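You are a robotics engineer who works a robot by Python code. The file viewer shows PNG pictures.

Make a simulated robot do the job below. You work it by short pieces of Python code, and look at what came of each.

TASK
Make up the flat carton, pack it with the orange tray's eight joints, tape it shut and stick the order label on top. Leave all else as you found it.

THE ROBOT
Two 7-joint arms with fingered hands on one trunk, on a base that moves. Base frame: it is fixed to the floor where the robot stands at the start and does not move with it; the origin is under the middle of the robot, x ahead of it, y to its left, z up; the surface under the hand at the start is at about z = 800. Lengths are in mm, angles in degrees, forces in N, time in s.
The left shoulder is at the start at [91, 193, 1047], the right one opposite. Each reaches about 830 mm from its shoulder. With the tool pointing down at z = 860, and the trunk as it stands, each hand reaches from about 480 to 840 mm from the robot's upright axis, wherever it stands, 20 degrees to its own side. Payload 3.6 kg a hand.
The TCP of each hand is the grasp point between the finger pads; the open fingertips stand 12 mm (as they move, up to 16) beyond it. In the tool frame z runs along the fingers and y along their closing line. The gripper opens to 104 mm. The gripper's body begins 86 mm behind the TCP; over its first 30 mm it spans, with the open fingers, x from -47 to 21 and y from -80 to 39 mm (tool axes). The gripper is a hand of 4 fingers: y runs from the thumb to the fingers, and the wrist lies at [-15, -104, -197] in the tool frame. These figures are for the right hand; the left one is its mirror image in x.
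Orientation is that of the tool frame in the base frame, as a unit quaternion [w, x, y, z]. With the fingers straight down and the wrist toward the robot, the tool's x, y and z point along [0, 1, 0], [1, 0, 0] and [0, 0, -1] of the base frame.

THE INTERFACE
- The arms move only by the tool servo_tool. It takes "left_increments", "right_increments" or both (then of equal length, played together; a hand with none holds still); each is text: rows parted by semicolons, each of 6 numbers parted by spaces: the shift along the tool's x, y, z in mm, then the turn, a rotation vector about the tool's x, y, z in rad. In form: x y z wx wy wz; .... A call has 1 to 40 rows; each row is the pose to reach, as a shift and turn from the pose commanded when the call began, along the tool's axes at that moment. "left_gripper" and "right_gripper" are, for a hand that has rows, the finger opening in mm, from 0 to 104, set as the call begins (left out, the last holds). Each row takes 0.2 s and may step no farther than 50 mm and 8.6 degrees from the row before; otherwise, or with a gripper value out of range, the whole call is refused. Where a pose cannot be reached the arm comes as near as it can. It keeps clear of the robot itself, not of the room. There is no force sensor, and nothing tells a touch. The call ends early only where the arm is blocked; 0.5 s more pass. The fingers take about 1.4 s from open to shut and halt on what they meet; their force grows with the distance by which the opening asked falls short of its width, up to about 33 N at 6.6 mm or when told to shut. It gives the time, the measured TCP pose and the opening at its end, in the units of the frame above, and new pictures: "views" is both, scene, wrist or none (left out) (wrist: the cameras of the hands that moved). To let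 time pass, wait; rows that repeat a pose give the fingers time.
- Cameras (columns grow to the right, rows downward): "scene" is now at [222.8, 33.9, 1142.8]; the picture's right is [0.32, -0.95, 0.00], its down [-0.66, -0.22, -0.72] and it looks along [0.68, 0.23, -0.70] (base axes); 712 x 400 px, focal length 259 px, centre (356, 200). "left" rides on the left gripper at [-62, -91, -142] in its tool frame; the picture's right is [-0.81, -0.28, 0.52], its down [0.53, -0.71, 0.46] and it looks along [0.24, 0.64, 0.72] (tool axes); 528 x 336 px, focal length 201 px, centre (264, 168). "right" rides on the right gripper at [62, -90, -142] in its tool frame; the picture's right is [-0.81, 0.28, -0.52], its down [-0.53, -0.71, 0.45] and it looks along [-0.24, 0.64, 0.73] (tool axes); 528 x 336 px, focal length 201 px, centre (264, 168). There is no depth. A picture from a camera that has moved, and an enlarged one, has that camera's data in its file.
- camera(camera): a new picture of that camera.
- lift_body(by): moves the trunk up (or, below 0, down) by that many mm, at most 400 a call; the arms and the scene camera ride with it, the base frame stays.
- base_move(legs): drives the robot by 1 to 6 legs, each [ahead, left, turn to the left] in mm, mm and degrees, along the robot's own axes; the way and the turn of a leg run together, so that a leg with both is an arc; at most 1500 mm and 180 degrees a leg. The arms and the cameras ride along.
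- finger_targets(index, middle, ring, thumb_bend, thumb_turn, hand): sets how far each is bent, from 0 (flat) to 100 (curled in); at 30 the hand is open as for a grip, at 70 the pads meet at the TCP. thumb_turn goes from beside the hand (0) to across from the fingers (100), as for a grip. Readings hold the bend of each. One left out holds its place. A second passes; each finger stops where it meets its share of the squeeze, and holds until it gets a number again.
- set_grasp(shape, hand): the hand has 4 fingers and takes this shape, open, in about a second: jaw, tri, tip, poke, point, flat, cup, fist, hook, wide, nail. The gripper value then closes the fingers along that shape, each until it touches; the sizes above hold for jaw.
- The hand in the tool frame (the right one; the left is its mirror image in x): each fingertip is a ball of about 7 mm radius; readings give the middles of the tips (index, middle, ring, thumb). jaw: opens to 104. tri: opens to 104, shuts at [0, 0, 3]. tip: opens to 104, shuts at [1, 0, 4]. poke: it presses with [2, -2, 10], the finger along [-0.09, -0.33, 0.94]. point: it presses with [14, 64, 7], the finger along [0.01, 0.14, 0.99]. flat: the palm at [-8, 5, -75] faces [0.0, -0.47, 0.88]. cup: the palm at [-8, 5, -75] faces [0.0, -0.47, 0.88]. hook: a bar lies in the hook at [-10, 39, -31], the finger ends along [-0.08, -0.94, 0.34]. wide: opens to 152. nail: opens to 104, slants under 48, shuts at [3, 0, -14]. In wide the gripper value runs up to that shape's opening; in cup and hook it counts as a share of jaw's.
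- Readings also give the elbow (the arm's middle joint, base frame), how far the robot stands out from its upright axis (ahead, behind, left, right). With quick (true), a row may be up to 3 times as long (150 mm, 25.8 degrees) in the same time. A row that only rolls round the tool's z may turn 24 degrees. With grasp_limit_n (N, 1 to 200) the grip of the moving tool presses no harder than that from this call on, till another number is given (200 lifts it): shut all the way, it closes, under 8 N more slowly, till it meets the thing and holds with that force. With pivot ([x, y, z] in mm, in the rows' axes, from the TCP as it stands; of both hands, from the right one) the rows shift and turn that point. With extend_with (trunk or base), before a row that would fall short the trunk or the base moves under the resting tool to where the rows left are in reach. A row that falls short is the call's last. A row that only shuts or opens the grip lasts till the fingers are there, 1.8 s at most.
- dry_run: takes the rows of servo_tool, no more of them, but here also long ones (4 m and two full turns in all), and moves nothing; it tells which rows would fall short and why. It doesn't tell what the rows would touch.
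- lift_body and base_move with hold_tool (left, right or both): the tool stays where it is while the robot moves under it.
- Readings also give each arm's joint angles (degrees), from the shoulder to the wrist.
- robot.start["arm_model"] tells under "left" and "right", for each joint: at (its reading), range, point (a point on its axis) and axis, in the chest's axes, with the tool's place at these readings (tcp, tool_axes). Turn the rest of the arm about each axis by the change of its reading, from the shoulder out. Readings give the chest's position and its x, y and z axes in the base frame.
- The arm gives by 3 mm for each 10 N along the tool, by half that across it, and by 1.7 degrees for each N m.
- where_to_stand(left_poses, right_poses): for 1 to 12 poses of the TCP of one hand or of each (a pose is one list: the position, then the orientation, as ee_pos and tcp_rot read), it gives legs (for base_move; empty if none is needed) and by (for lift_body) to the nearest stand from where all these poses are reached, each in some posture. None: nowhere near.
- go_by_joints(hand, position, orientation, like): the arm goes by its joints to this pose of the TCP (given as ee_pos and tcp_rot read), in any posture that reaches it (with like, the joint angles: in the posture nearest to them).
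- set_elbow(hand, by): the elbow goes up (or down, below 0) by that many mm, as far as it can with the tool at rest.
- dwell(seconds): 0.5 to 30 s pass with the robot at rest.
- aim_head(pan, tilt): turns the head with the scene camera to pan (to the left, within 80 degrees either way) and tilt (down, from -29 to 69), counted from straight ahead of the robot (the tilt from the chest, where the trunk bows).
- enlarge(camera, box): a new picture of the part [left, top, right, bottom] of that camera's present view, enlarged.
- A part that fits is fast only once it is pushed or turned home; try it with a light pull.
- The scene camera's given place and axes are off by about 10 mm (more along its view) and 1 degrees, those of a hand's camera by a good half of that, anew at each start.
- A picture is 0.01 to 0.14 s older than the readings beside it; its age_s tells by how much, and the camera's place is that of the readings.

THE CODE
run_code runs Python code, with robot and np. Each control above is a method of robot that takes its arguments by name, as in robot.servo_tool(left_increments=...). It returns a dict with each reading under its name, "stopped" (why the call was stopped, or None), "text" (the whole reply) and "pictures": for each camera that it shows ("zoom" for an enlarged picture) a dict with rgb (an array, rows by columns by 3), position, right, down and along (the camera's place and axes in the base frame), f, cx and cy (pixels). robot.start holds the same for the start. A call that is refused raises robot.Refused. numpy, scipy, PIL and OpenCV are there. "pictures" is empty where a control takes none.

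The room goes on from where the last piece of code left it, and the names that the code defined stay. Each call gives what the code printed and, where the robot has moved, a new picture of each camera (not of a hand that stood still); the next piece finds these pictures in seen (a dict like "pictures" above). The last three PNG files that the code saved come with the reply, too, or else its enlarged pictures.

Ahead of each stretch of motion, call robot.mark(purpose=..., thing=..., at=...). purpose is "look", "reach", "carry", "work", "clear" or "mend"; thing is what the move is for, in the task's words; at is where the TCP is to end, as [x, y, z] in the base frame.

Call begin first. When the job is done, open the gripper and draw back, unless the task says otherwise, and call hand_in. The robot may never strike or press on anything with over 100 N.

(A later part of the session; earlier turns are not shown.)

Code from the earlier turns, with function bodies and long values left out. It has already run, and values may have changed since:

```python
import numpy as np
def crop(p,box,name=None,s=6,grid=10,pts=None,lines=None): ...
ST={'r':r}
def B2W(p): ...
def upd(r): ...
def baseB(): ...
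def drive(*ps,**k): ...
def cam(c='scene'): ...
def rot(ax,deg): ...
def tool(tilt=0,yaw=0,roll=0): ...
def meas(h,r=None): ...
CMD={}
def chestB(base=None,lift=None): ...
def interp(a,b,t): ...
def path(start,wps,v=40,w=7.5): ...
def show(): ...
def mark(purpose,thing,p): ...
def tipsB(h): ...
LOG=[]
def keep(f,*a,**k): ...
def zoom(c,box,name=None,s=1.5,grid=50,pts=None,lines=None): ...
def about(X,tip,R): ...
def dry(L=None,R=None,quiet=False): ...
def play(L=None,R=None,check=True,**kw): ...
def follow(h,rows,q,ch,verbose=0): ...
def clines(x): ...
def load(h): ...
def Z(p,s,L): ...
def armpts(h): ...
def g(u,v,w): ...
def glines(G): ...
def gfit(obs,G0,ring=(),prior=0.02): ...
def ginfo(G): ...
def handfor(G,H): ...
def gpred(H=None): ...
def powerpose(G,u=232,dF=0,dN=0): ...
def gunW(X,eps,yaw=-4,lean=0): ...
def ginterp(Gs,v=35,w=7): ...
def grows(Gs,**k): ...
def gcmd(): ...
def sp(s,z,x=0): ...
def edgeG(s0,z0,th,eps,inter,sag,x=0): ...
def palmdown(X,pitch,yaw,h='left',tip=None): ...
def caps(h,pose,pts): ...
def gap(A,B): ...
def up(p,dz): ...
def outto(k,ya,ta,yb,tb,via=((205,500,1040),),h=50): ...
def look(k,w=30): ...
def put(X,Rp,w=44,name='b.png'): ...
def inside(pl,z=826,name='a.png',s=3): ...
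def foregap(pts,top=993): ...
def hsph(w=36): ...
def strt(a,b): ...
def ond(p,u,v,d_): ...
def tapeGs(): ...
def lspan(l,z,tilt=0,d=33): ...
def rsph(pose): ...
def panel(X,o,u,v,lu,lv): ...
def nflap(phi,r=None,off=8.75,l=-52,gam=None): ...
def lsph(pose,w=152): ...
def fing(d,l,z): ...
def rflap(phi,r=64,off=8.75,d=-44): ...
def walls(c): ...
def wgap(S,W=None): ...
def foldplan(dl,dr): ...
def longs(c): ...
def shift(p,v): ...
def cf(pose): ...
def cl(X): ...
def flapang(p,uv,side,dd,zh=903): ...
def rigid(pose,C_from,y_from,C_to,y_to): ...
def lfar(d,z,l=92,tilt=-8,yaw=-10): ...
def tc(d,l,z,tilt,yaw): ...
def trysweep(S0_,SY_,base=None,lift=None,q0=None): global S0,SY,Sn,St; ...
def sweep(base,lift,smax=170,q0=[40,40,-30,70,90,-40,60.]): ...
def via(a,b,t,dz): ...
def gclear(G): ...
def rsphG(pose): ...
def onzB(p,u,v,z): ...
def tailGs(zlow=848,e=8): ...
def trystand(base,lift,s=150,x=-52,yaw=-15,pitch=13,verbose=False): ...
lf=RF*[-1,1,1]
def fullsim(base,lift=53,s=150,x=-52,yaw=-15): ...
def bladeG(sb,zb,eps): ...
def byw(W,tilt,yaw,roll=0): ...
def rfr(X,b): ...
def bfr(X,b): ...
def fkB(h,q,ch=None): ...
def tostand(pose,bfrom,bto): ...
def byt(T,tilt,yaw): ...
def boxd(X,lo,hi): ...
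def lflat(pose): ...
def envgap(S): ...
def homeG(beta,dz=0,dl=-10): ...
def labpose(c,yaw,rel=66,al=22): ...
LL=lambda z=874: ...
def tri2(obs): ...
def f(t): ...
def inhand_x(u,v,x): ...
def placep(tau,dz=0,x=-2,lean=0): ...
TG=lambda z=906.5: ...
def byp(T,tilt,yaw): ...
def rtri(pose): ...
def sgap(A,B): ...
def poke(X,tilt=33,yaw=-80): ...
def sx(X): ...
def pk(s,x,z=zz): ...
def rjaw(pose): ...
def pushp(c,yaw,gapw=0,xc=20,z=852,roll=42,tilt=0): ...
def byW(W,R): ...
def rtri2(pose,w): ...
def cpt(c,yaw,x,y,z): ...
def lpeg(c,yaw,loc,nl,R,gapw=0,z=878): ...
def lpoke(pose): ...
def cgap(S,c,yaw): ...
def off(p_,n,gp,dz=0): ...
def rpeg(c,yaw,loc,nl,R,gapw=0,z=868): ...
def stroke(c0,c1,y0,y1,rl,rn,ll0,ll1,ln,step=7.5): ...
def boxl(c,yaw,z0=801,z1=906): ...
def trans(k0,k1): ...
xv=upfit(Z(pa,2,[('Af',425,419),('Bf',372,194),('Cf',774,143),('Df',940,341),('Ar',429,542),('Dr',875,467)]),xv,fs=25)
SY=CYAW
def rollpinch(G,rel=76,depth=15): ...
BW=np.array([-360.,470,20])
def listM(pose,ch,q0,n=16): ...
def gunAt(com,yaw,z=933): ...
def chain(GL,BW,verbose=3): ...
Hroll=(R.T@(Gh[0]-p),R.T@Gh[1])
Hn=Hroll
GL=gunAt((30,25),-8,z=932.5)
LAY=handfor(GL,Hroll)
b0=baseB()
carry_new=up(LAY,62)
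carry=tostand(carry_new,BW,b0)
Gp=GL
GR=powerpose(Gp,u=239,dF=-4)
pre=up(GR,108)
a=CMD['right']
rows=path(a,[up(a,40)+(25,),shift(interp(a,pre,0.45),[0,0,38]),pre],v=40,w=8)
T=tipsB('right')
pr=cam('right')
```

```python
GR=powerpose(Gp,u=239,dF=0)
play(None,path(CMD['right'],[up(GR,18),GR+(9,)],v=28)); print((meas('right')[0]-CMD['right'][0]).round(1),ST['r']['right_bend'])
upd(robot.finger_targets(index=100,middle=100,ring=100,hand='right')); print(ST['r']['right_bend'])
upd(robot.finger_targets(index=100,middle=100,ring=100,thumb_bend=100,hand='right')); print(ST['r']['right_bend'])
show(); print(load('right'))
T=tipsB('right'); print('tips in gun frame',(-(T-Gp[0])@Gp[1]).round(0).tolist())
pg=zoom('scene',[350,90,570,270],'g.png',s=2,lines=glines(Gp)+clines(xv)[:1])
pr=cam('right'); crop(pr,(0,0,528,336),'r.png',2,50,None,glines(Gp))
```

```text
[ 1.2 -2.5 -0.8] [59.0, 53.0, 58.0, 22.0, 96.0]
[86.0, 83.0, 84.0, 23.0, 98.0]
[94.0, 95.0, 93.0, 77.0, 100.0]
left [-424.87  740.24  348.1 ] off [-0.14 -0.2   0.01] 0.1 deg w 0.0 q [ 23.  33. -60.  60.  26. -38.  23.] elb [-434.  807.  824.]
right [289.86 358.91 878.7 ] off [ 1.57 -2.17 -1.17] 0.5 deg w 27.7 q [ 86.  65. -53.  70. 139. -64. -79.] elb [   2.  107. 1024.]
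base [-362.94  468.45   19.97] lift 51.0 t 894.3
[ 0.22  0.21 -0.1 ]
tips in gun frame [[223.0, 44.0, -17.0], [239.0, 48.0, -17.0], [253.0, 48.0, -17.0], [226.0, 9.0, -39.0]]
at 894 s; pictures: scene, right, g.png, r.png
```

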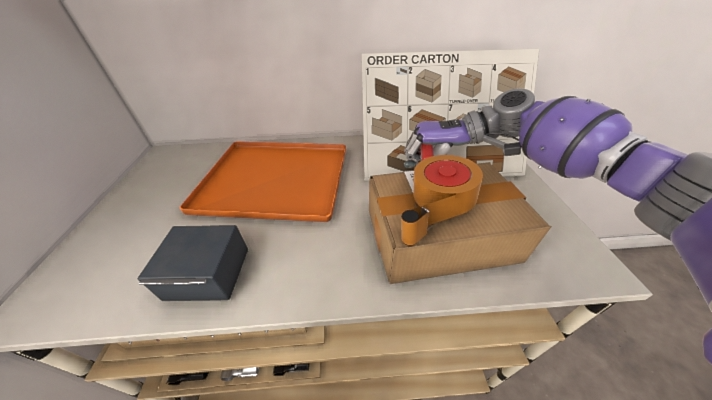

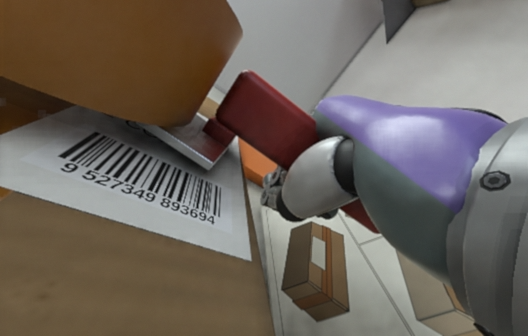

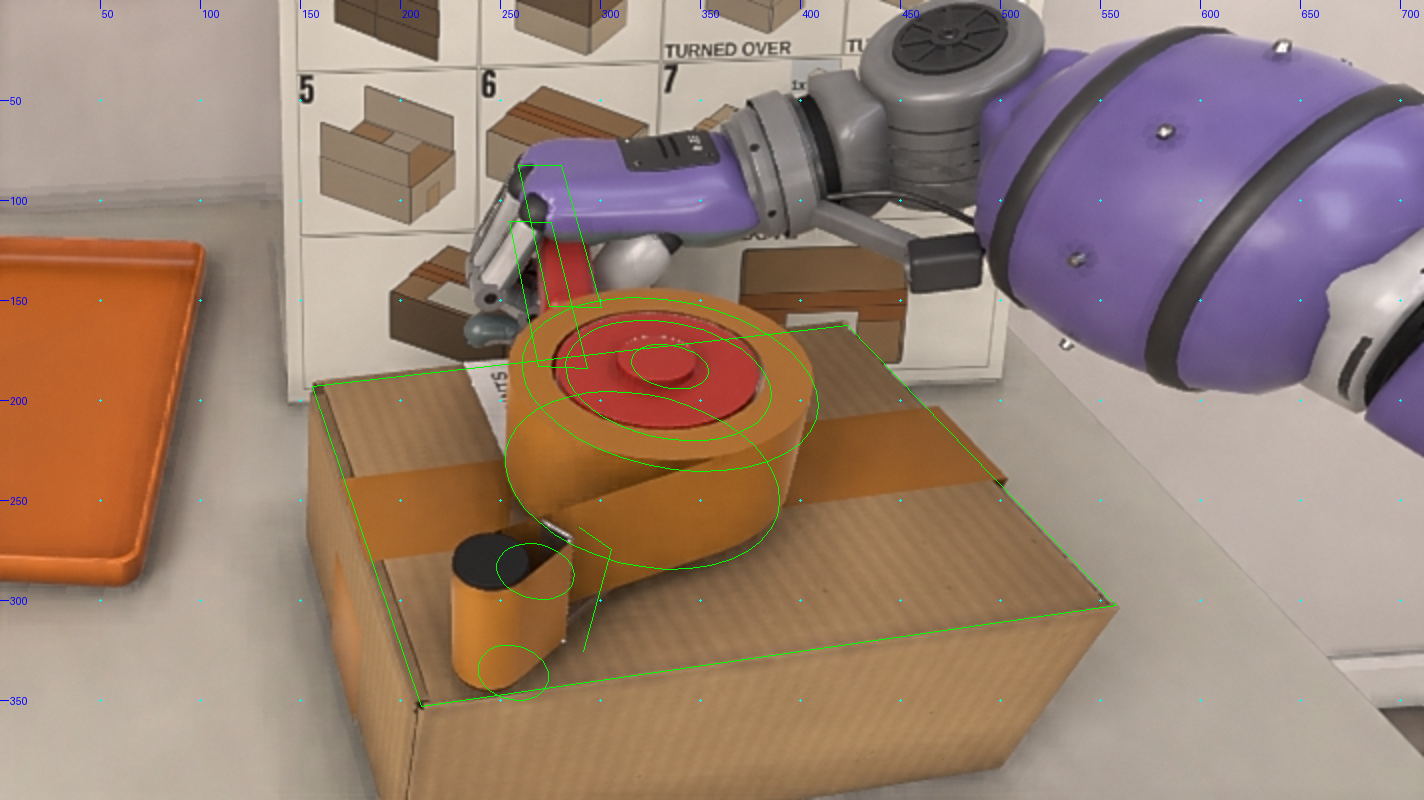

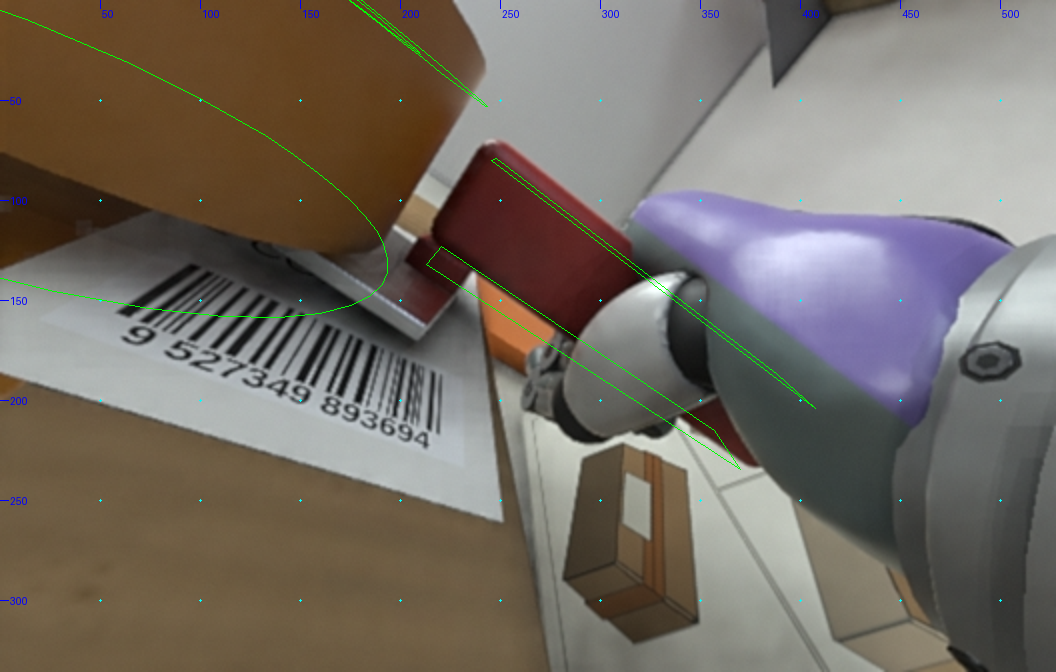

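```python
for t in LOG:
    d={ln.split(':')[0]:ln.split(':',1)[1] for ln in t.split('\n') if ':' in ln}
    if round(float(d['time_s'])) in (714,724,742): print(d['time_s'],d['right_bend'])
Hold=Hn
G=gfit(Z(pg,2,[('roller',490,561),('cap',655,358),('bladeT',571,539),('rootT',544,520),('bladeB',564,641)])+Z(pr,2,[('hsTR',497,143),('plate',418,340)]),Gp,ring=[(pg,u/2,v/2) for u,v in [(508,375),(812,380),(660,289),(665,459)]],prior=0.1)
Hn=ginfo(G); crop(pg,(0,0,712,400),'g.png',2,50,None,glines(G))
```

```text
 713.8  [92.0, 94.0, 91.0, 80.0, 94.0]
 724.2  [92.0, 95.0, 91.0, 82.0, 93.0]
 741.6  [91.0, 95.0, 92.0, 84.0, 92.0]
resid [ 0.  1.  2. -2.  0.  1. -1.  0. -0.  1.  1. -0.  0. -0. 17. 15. 12. 16.]
roller [ 68.7 414.6 931.7] u [ 0.98 -0.22  0.02] w [0.   0.11 0.99] | in hand [227.2  45.3 -33.9] [34.9 -2.5  4.2]
at 894 s; pictures: g.png
```

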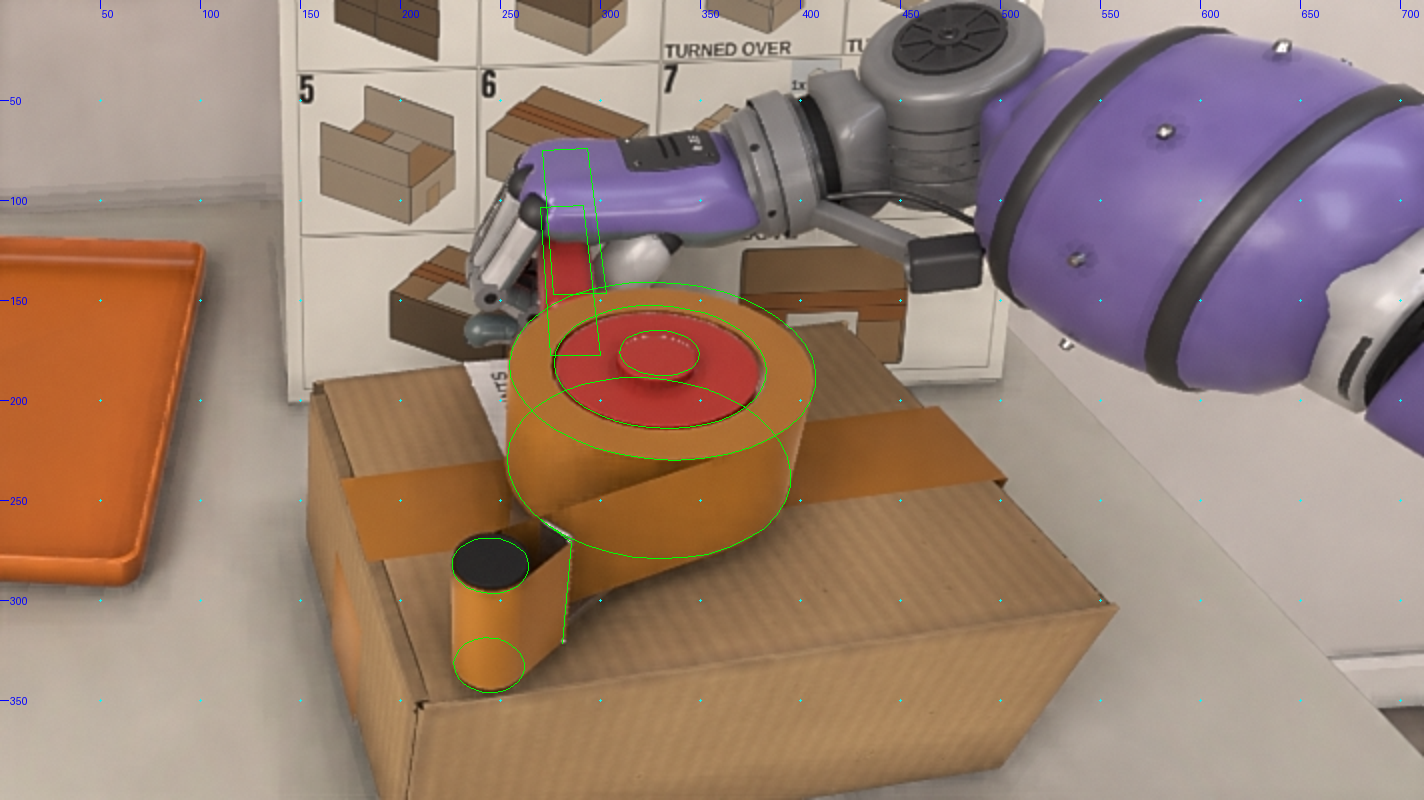

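```python
G=gfit(Z(pg,2,[('roller',490,561),('cap',655,358),('bladeT',571,539),('rootT',544,520),('bladeB',564,641)])+Z(pr,2,[('hsTR',497,143),('plate',418,340)]),Gp,ring=[(pg,u/2,v/2) for u,v in [(554,368),(765,370),(655,311),(662,429)]],prior=0.1)
Hn=ginfo(G)
qR=np.array(ST['r']['right_joint angles']); qL=np.array(ST['r']['left_joint angles'])
G0=gcmd(); Gw=gunW(sp(222,942),84,SY)
Gs=[G0,(G0[0]+[0,0,22],interp(G0,Gw,0.08)[1]),(G0[0]+(Gw[0]-G0[0])*0.45+[0,0,26],interp(G0,Gw,0.5)[1]),Gw]
Rr=grows(Gs,v=30); orr=follow('right',Rr,qR,chestB(),verbose=3)
def glow(G): return round(min((G[0]+G[1]@g(u,v,w))[2] for u,v in [(-12,0),(0,-12),(11,25.5),(51,61),(105,115),(177,84),(177,-10)] for w in (-26,26)))
print([glow(G_) for G_ in ginterp(Gs,v=30)])
def byt(T,tilt,yaw): return about(np.array(T,float),lf[1],tool(tilt,yaw))
lp=palmdown(sp(150,905,-54),0,-15)
Lw=[byt([-190,735,450],-40,-25),byt([-92,640,640],-20,-56),byt([-60,535,805],5,-75),byt([-8,430,885],18,-73),byt([30,340,935],25,-48),up(lp,30)]
Lr=path(CMD['left'],Lw,v=48,w=8.2); ol=follow('left',Lr,qL,chestB(),verbose=3)
print([min(envgap(lflat(p_))) for p_ in Lr],max(o[1] for o in ol))
Rp=[(r_,o) for r_,o in zip(Rr,orr)]+[(Rr[-1],orr[-1])]*40
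print([round(gap(caps('left',l_,o[3]),caps('right',rp[0],rp[1][3]))) for l_,o,rp in zip(Lr,ol,Rp)])
print([sgap(lflat(l_),rsphG(rp[0])) for l_,rp in zip(Lr,Rp)][-8:]); print(len(Lr),len(Rr)); dry(Lr,Rr)
```

```text
resid [ 1.  0.  1. -1.  1.  1. -0. -1. -1.  1. -0.  1. -1.  0. -1.  1. -1. -0.]
roller [ 67.3 415.2 934.1] u [ 0.98 -0.21  0.  ] w [0.01 0.09 1.  ] | in hand [228.7  46.8 -35.8] [33.5 -1.5  3.8]
   0 [292. 364. 905.] err 0 0 q [ 87.  66. -51.  72. 136. -64. -79.] elb [  -2.  101. 1028.] wr [ 276.  179. 1030.]
   3 [309. 379. 984.] err 0 0 q [ 93.  66. -44.  77. 129. -64. -82.] elb [   4.  104. 1042.] wr [ 272.  194. 1105.]
   6 [ 309.  397. 1062.] err 0 0 q [ 96.  66. -38.  84. 124. -63. -88.] elb [   7.  104. 1054.] wr [ 249.  211. 1171.]
   9 [ 284.  414. 1122.] err 0 0 q [ 95.  68. -32.  94. 121. -60. -95.] elb [  -2.   94. 1059.] wr [ 207.  224. 1212.]
   12 [ 240.  427. 1159.] err 0 0 q [  88.   73.  -23.  108.  122.  -53. -106.] elb [ -25.   73. 1061.] wr [ 152.  233. 1225.]
   14 [ 202.  434. 1170.] err 0 0 q [  76.   79.  -13.  117.  126.  -45. -118.] elb [ -53.   52. 1068.] wr [ 112.  235. 1220.]
[918, 928, 929, 930, 931, 932, 934, 937, 935, 933, 932, 931, 931, 930, 930]
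   0 [-396.  745.  379.] err 0 0 q [ 23.  39. -61.  73.  24. -45.  24.] elb [-440.  832.  840.] wr [-318.  756.  589.]
   3 [-308.  761.  473.] err 0 0 q [ 29.  50. -62. 101.  24. -59.  17.] elb [-430.  886.  878.] wr [-252.  758.  689.]
   6 [-231.  749.  566.] err 0 0 q [ 37.  57. -61. 120.  30. -65.   5.] elb [-410.  921.  909.] wr [-206.  755.  788.]
   9 [-160.  723.  659.] err 0 0 q [ 49.  60. -59. 132.  46. -67. -12.] elb [-380.  942.  932.] wr [-164.  757.  880.]
   12 [-112.  656.  747.] err 0 0 q [ 59.  58. -55. 136.  70. -63. -27.] elb [-347.  948.  939.] wr [-129.  756.  947.]
   15 [-62. 557. 815.] err 0 0 q [ 66.  42. -54. 134.  73. -62. -22.] elb [-276.  910.  901.] wr [-90. 703. 982.]
   18 [-41. 459. 853.] err 0 0 q [ 64.  25. -60. 139.  43. -65.   6.] elb [-231.  835.  855.] wr [-112.  613.  999.]
   21 [-26. 388. 872.] err 0 0 q [ 58.   6. -70. 138.   6. -79.  24.] elb [-220.  728.  818.] wr [-151.  518. 1005.]
   24 [  5. 355. 869.] err 0 0 q [ 52.  -7. -78. 126. -22. -86.  35.] elb [-228.  649.  811.] wr [-161.  437.  996.]
   25 [ 15. 344. 868.] err 0 0 q [ 50. -12. -80. 121. -30. -88.  39.] elb [-231.  623.  814.] wr [-160.  407.  993.]
[295, 270, 237, 206, 176, 151, 128, 107, 87, 69, 58, 49, 40, 33, 34, 53, 34, 26, 20, 21, 28, 23, 22, 22, 21, 20] 0.0994687692169683
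[269, 269, 269, 269, 269, 269, 269, 269, 269, 269, 269, 269, 269, 269, 269, 260, 235, 212, 190, 167, 139, 117, 95, 73, 53, 35]
[86, 79, 79, 68, 59, 51, 45, 41]
26 15
every row is in reach
at 894 s; pictures: scene
```

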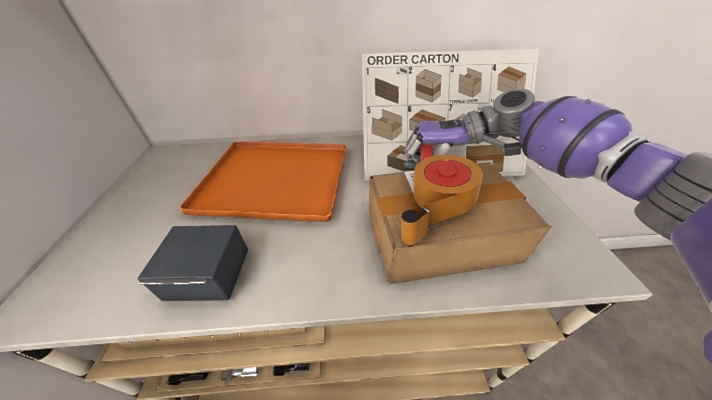

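```python
mark('carry','tape gun',Rr[-1][0])
upd(robot.set_grasp(shape='flat',hand='left'))
play(Lr,Rr); show(); print(load('left'),load('right'),ST['r']['right_bend'],cl(tipsB('left')).round(0).tolist())
print('pred',cl(gpred()[0]).round(1))
pz=zoom('scene',[330,60,590,290],'g.png',s=2,lines=glines(gpred())+clines(xv)[:1])
pr=cam('right'); crop(pr,(0,0,528,336),'r.png',2,50,None,glines(gpred()))
pl=cam('left'); crop(pl,(0,0,528,336),'l.png',2,50,None,glines(gpred())+clines(xv)[:1])
```

```text
left [ 14.08 343.79 867.7 ] off [-0.89 -0.65 -0.46] 0.2 deg w 0.0 q [ 58. -11. -83. 121. -27. -92.  45.] elb [-199.  637.  827.]
right [ 202.61  433.88 1170.7 ] off [0.37 0.05 0.43] 0.3 deg w 26.1 q [  92.   84.  -32.  117.  134.  -41. -124.] elb [ -62.   42. 1094.]
base [-362.94  468.45   19.97] lift 51.0 t 901.6
[ 0.09 -0.06 -0.01] [0.06 0.15 0.08] [94.0, 96.0, 93.0, 78.0, 97.0] [[-74.0, 3.0, 930.0], [-56.0, 21.0, 936.0], [-57.0, 44.0, 934.0], [-126.0, -8.0, 936.0]]
pred [ -0.5  92.4 942.6]
at 902 s; pictures: scene, right, left, g.png, r.png, l.png
```

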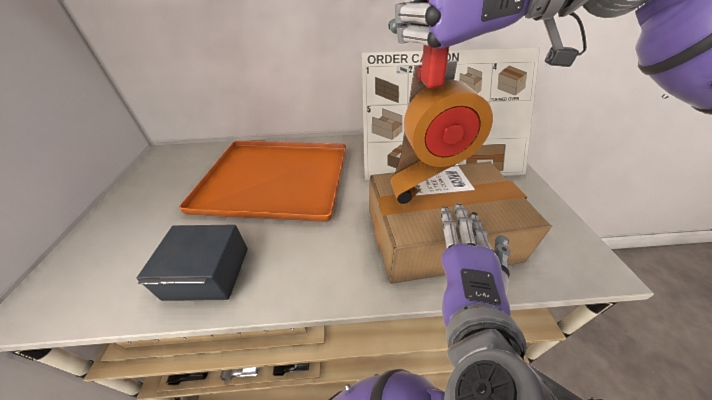

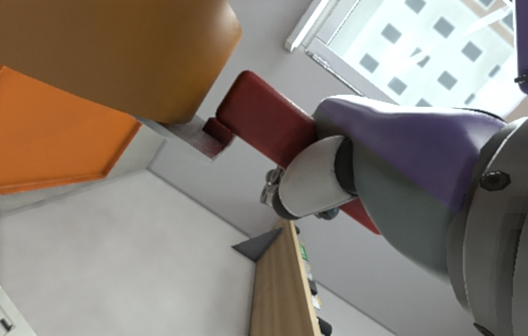

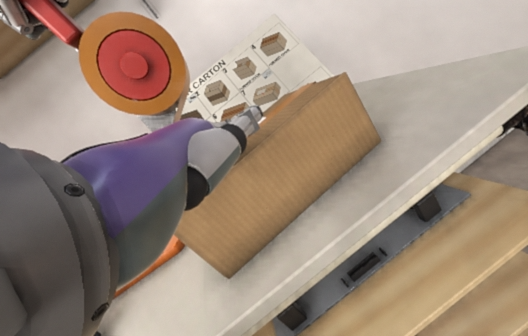

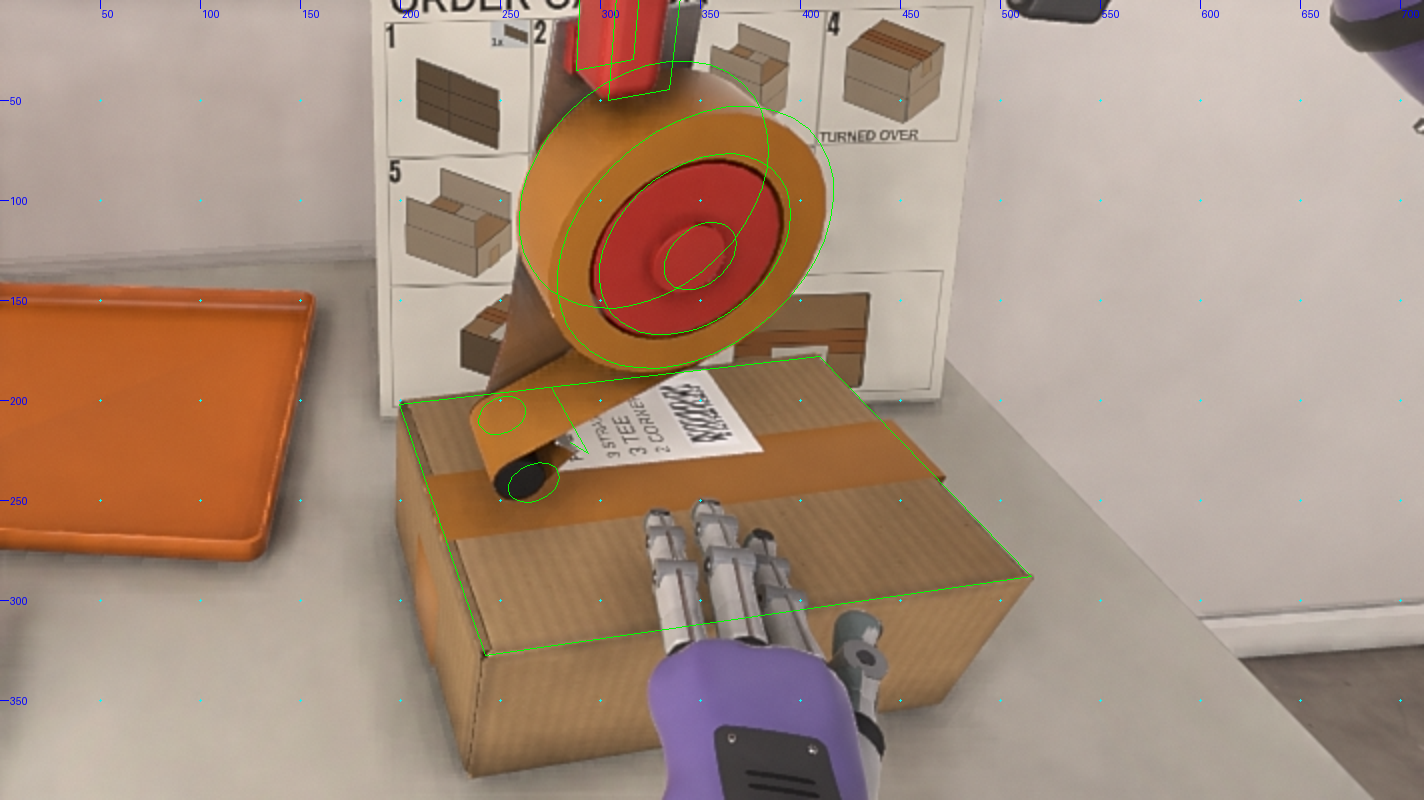

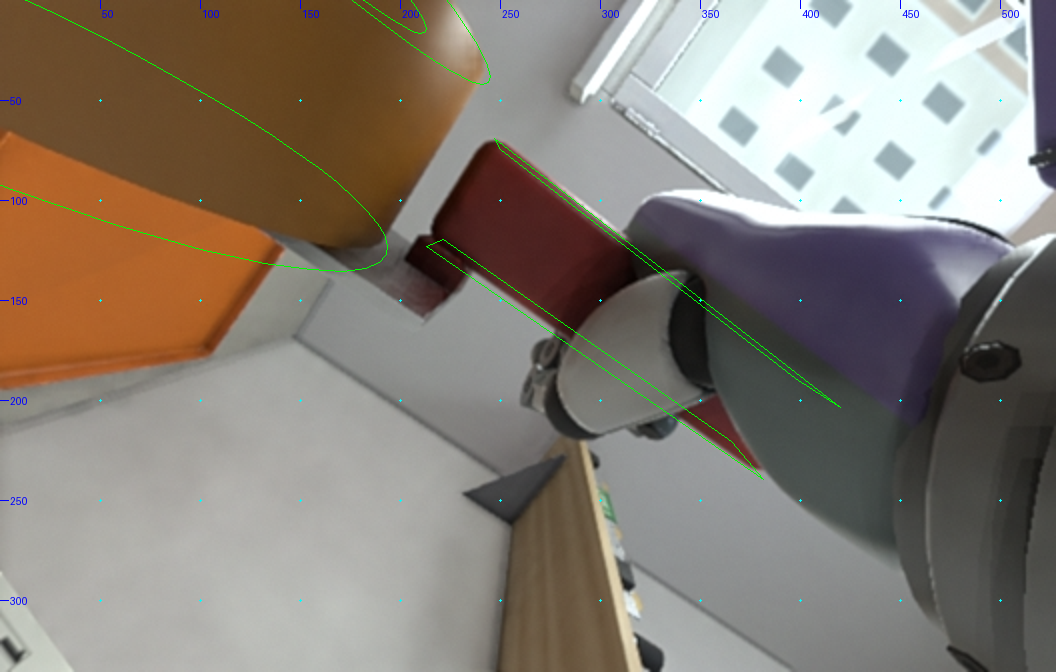

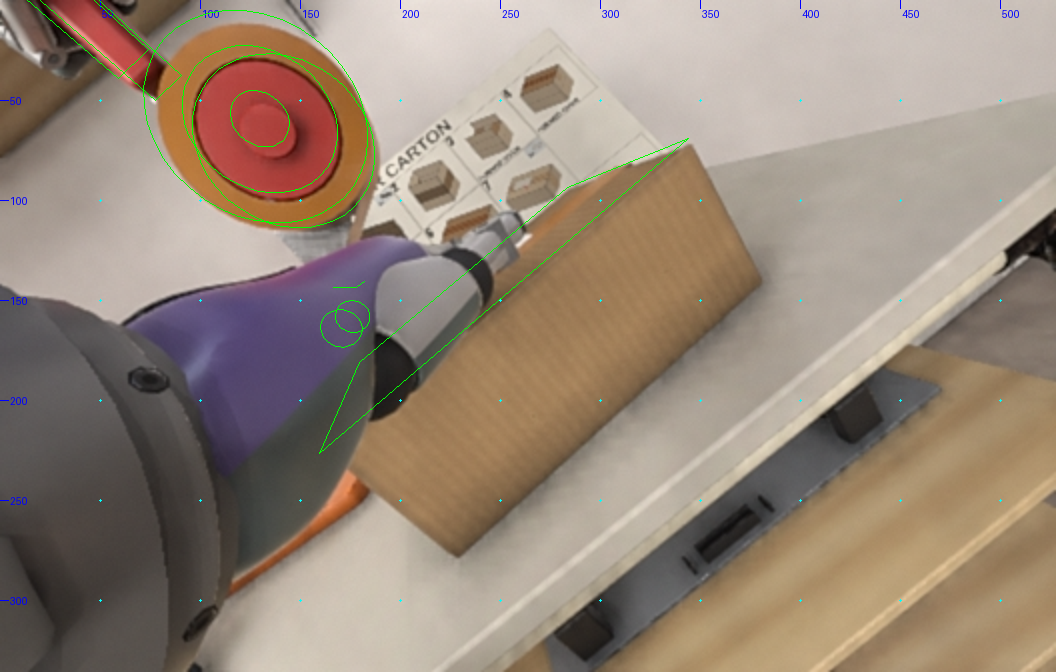

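```python
G=gfit(Z(pz,2,[('roller',519,477),('cap',694,260),('bladeT',575,449)])+Z(pr,2,[('hsTR',497,143)])+Z(pl,2,[('cap',268,130)]),gpred(),ring=[(pz,u/2,v/2) for u,v in [(589,275),(783,215),(715,159),(655,338),(625,195),(750,295)]],prior=0.1)
H1=ginfo(G); print(cl(G[0]).round(1))
Rl=rot([0,0,1],SY).T@G[1]; print('eps',np.degrees(np.arctan2(-Rl[2,0],-Rl[1,0])).round(1),'axis w',(-Rl[:,2]).round(3))
print('tape',[sx(onzB(pz,u/2,v/2,906))[:2].tolist() for u,v in [(456,540),(433,475),(930,480),(888,421),(762,450),(562,470)]])
pz2=zoom('scene',[360,150,480,290],'g.png',s=2,lines=glines(G)+[[B2W(sp(261.5,z,x)) for z,x in ((902,-24),(850,-24),(850,24),(902,24))]])
```

```text
resid [ 0. -1. -1.  1. -0.  0. -3.  1. -3. -2.  1. -0.  1.  1.  4.  1.]
roller [154.2 412.9 941.9] u [-0.04  0.08  1.  ] w [-1.   -0.06 -0.04] | in hand [228.7  45.4 -27.2] [35.2 -4.1  4.5]
[  7.3  95.9 941.9]
eps 85.5 axis w [-1.    0.02 -0.04]
tape [[255.4, -21.5], [255.6, 26.7], [5.3, -22.9], [-2.3, 25.2], [77.7, 14.6], [188.0, 18.4]]
at 902 s; pictures: g.png
```

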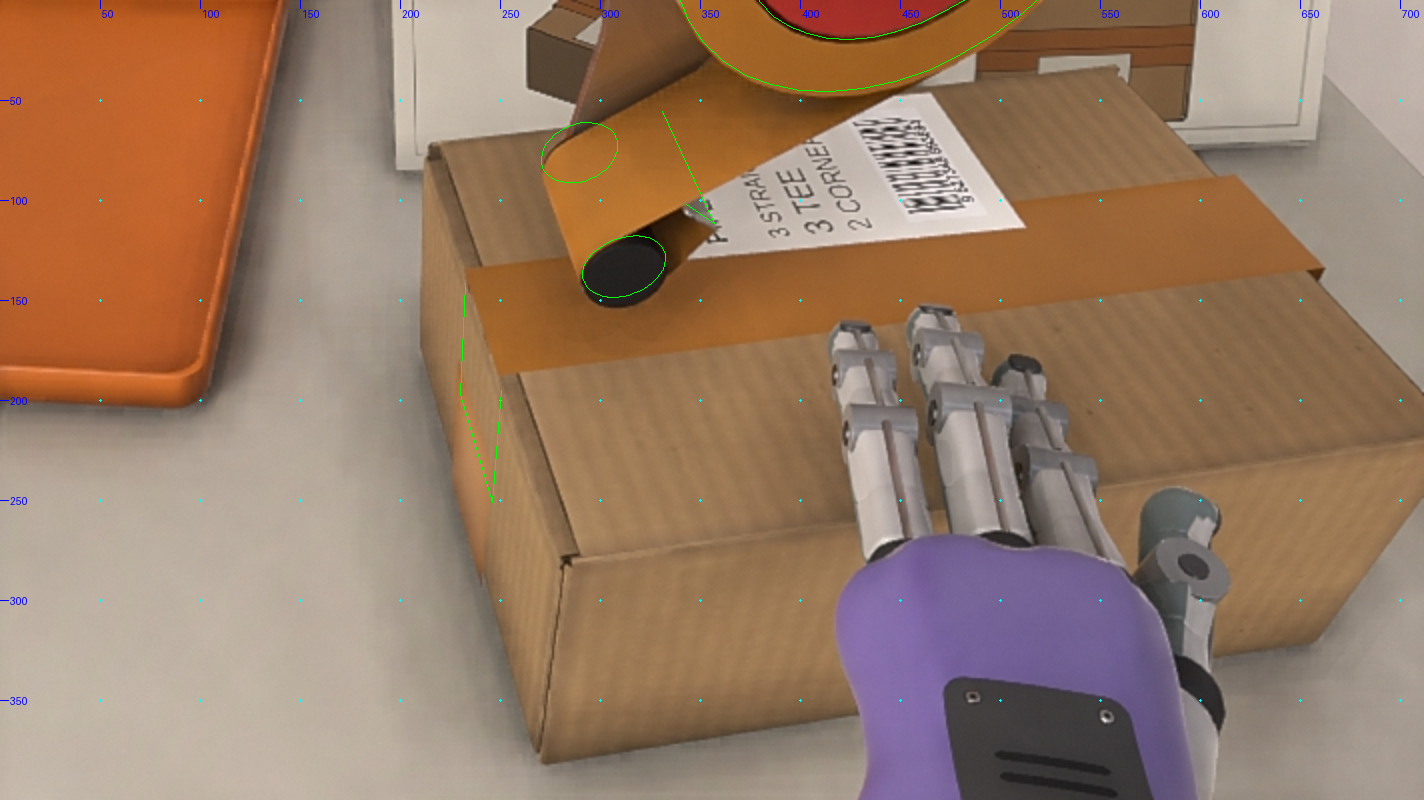

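```python
Hn=H1
lp=palmdown(sp(150,903.5,-54),0,-15)
Lr=path(CMD['left'],[up(lp,12)+(18,),lp+(6,)])
Gs=[gcmd(),edgeG(224,906,90,85,-7,0,3.5)+(9,),edgeG(224,906,90,85,6.5,0,3.5)+(4.5,)]
rows=grows(Gs,v=9)
mark('mend','tape, a short strip over the left edge of the carton',rows[-1][0])
play(Lr,rows); print('L',(meas('left')[0]-CMD['left'][0]).round(1),load('left'),'R',(meas('right')[0]-CMD['right'][0]).round(1),load('right'))
Gs=[gcmd(),edgeG(240,906,90,83,6.5,0,3.5)+(8,),edgeG(251,906,90,79,5.5,0,3.5)+(6,)]
play(None,grows(Gs,v=8)); show(); print(load('left'),load('right'),ST['r']['right_bend'])
print('pred',cl(gpred()[0]).round(1))
pz=zoom('scene',[330,90,530,290],'g.png',s=2,lines=glines(gpred())+clines(xv)[:1])
pz2=zoom('scene',[365,165,455,245],'g2.png',s=2)
```

```text
L [ 0.1 -0.7  4.9] [-0.19 -0.67 -0.  ] R [ 0.5 -2.5  2.6] [ 0.07  0.08 -0.08]
left [ 14.49 343.83 839.9 ] off [-0.48 -0.61  3.24] 1.0 deg w 0.0 q [ 60.  -8. -87. 119. -28. -89.  52.] elb [-198.  662.  825.]
right [ 202.96  482.79 1138.9 ] off [ 0.31 -3.26  3.2 ] 0.8 deg w 26.1 q [ 102.   74.  -41.  118.  115.  -46. -108.] elb [ -20.   78. 1077.]
base [-362.94  468.45   19.97] lift 51.0 t 904.4
[-0.04 -0.61 -0.  ] [-0.4   0.18 -0.12] [94.0, 96.0, 93.0, 78.0, 97.0]
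pred [  1.9 115.4 916.6]
at 904 s; pictures: scene, right, left, g.png, g2.png
```

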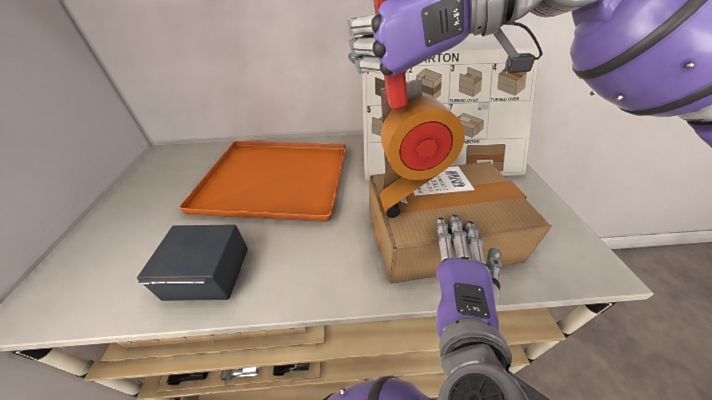

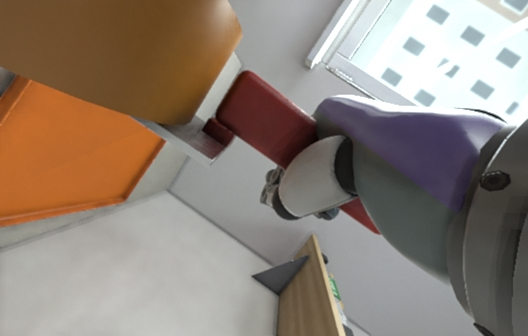

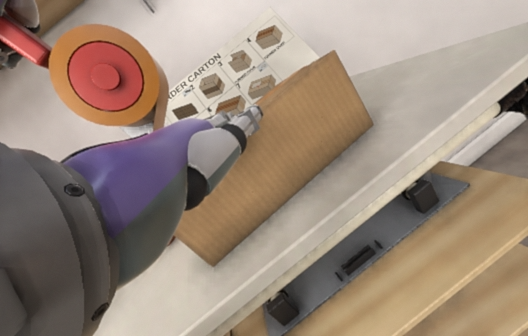

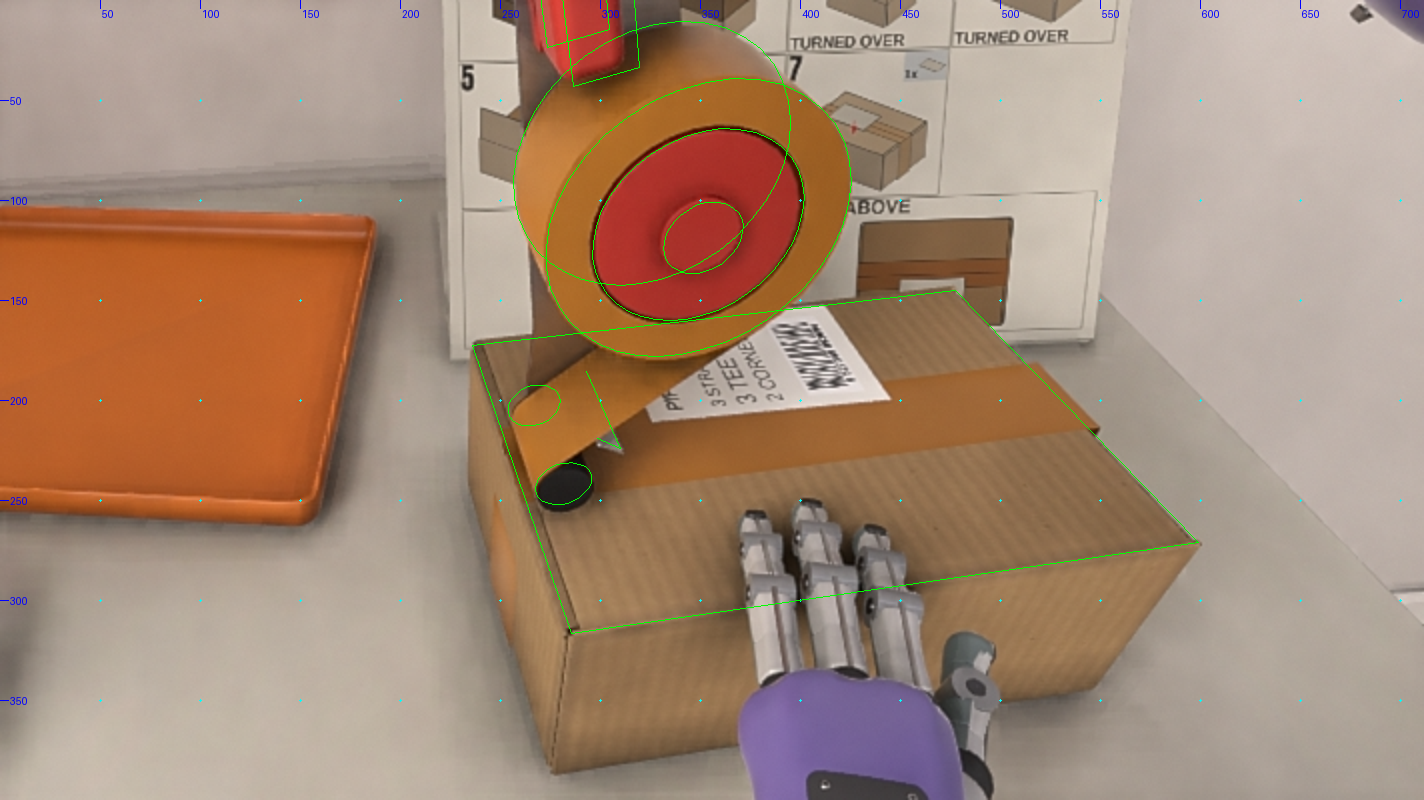

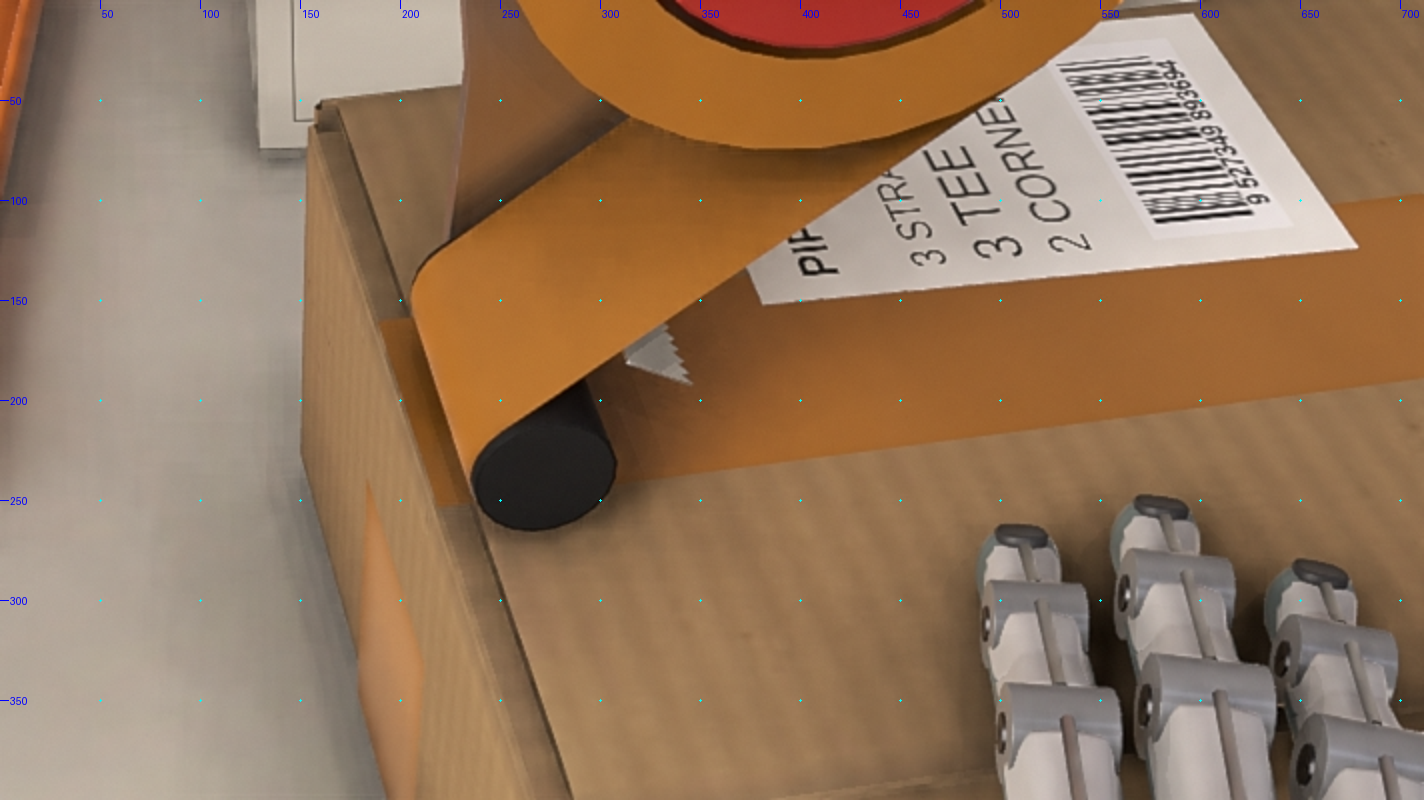

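```python
X_=3
Gs=[gcmd(),edgeG(258,906,90,76,4,0,X_)+(7,),edgeG(259,906,100,69,1.5,0,X_)+(5,),edgeG(258,906,118,54,0.5,0,X_)+(5,),edgeG(261.75,902.5,140,36,-0.5,0,X_)+(5,),edgeG(261.75,902.5,168,19,-0.5,0,X_)+(5,),edgeG(261.75,896,180,11,0,0,X_)+(5,)]
rows=grows(Gs,v=7); out=follow('right',rows,np.array(ST['r']['right_joint angles']),chestB())
cL=caps('left',meas('left'),armpts('left'))
print(len(rows),out[-1][0].round(0),max(o[1] for o in out),min(gap(cL,caps('right',r_,o[3])[:5]) for r_,o in zip(rows,out)))
mark('work','tape, round the left edge of the carton',rows[-1][0])
play([shift(CMD['left'],[0,0,-2]),shift(CMD['left'],[0,0,-4])],rows); show(); print(load('left'),load('right'),ST['r']['right_bend'])
print('pred',cl(gpred()[0]).round(1))
pz=zoom('scene',[260,120,460,290],'g.png',s=2,lines=glines(gpred())+clines(xv)[:6])
pz2=zoom('scene',[340,170,430,260],'g2.png',s=2)
pr=cam('right')
```

```text
14 [127.  11. -87.  87.  76. -89. -87.] 0.09745567865647739 41.549051183615404
left [ 16.   342.89 839.3 ] off [ 1.03 -1.55  6.64] 2.1 deg w 95.9 q [ 61.  -7. -88. 119. -28. -88.  53.] elb [-193.  662.  826.]
right [182.73 686.59 940.2 ] off [-1.94 -1.1   1.  ] 0.4 deg w 25.3 q [125.  12. -85.  87.  74. -91. -87.] elb [  86.  392. 1109.]
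base [-362.94  468.45   19.97] lift 51.0 t 907.7
[-0.21 -1.2  -0.  ] [ 0.18  0.1  -0.08] [94.0, 96.0, 94.0, 79.0, 97.0]
pred [  0.3 143.2 895.9]
at 908 s; pictures: scene, right, left, g.png, g2.png
```

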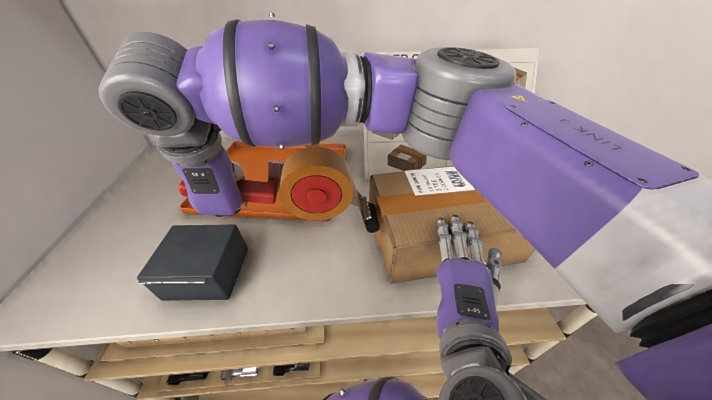

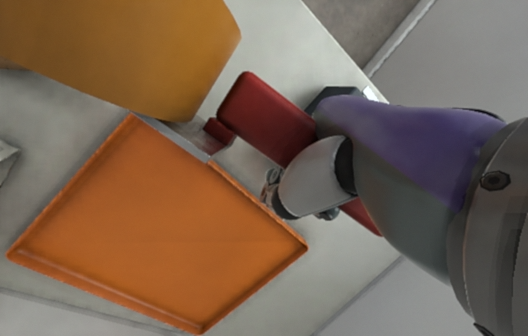

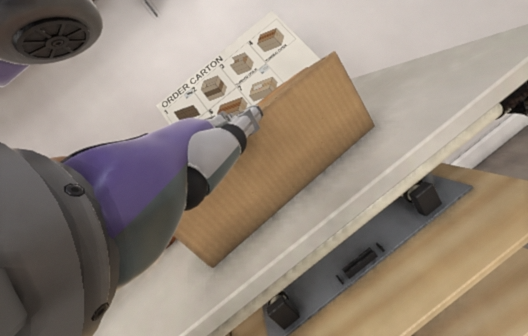

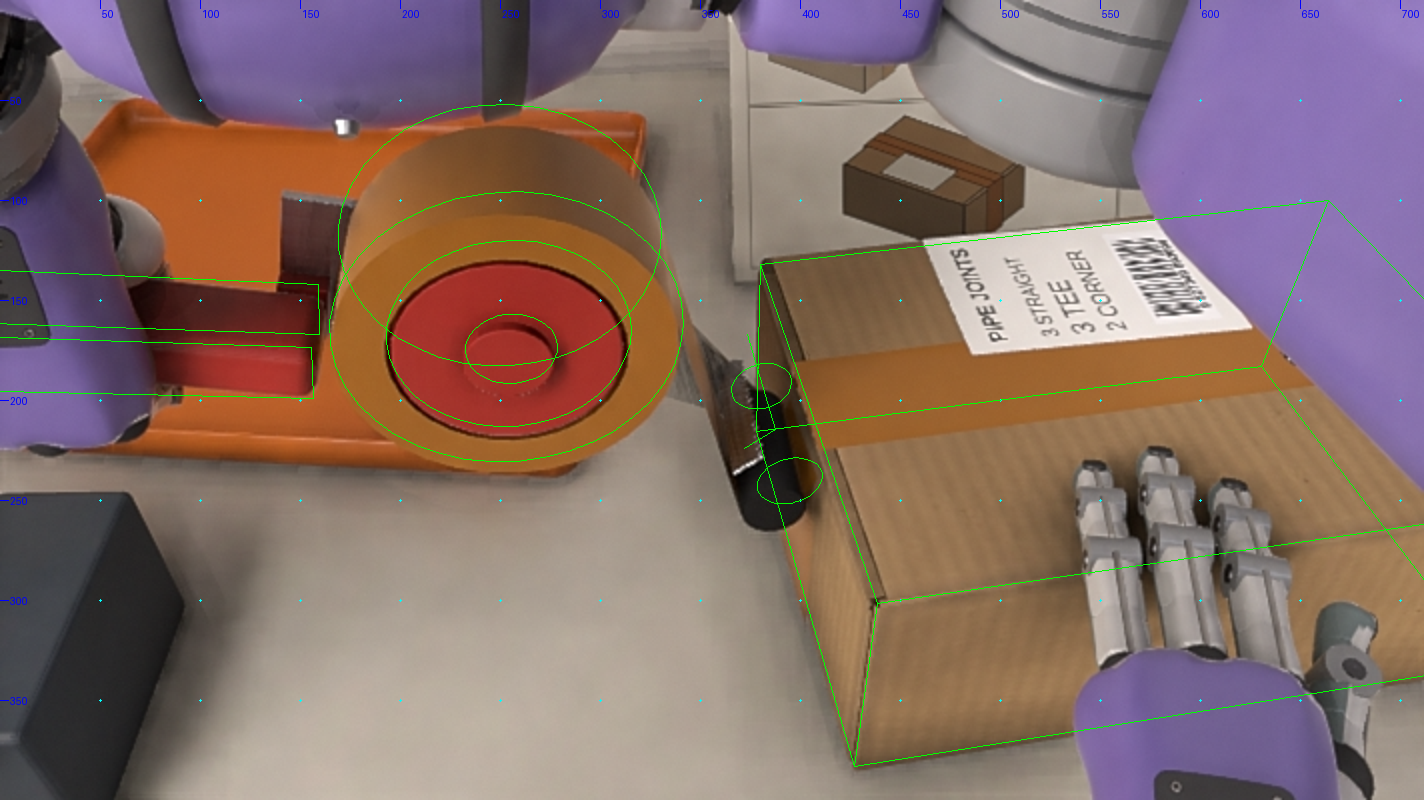

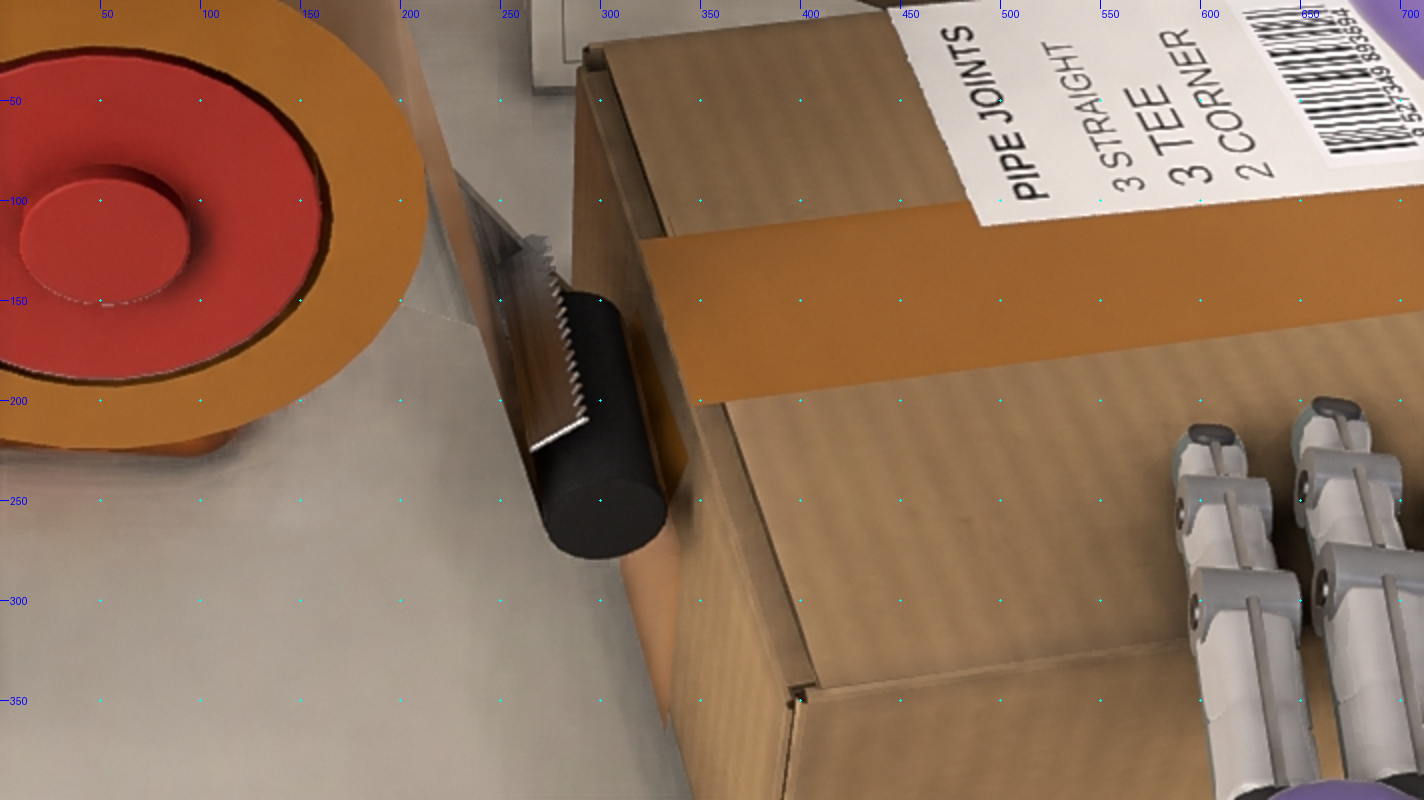

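```python
G=gfit(Z(pz,2,[('roller',772,508),('cap',510,363),('bladeT',763,458),('rootT',733,474),('hsTL',312,393)])+Z(pz2,2,[('roller',606,518),('bladeT',587,420),('rootT',531,449),('cap',105,241)])+Z(pr,2,[('hsTR',497,145)]),gpred(),ring=[(pz,u/2,v/2) for u,v in [(388,350),(629,350),(508,262),(508,437)]],prior=0.1)
H4=ginfo(G); print(cl(G[0]).round(1),sx(G[0]),'H1',H1[0].round(1))
Rl=rot([0,0,1],SY).T@G[1]; print('eps',np.degrees(np.arctan2(-Rl[2,0],-Rl[1,0])).round(1),'axis w',(-Rl[:,2]).round(3))
crop(pz2,(0,0,712,400),'g2.png',2,50,None,glines(G)+[[B2W(sp(261.5,z,x)) for z,x in ((902,-91),(902,91))],[B2W(sp(261.5,z,x)) for z,x in ((902,-22),(850,-22))]])
```

```text
resid [ 1.  0. -0.  1.  0. -0. -0. -0. -2. -1.  0. -1.  0. -0. -1.  0.  0.  1. -3. -0. -1. -0. -1. -1.]
roller [140.3 464.5 885.7] u [-0.06  0.97  0.25] w [-1.   -0.05 -0.01] | in hand [224.6  55.7 -23.1] [36.2 -3.6  8.2]
[ -2.1 148.5 885.7] [278.5  -2.1 885.7] H1 [228.7  45.4 -27.2]
eps 14.7 axis w [-1.    0.03 -0.01]
at 908 s; pictures: g2.png
```

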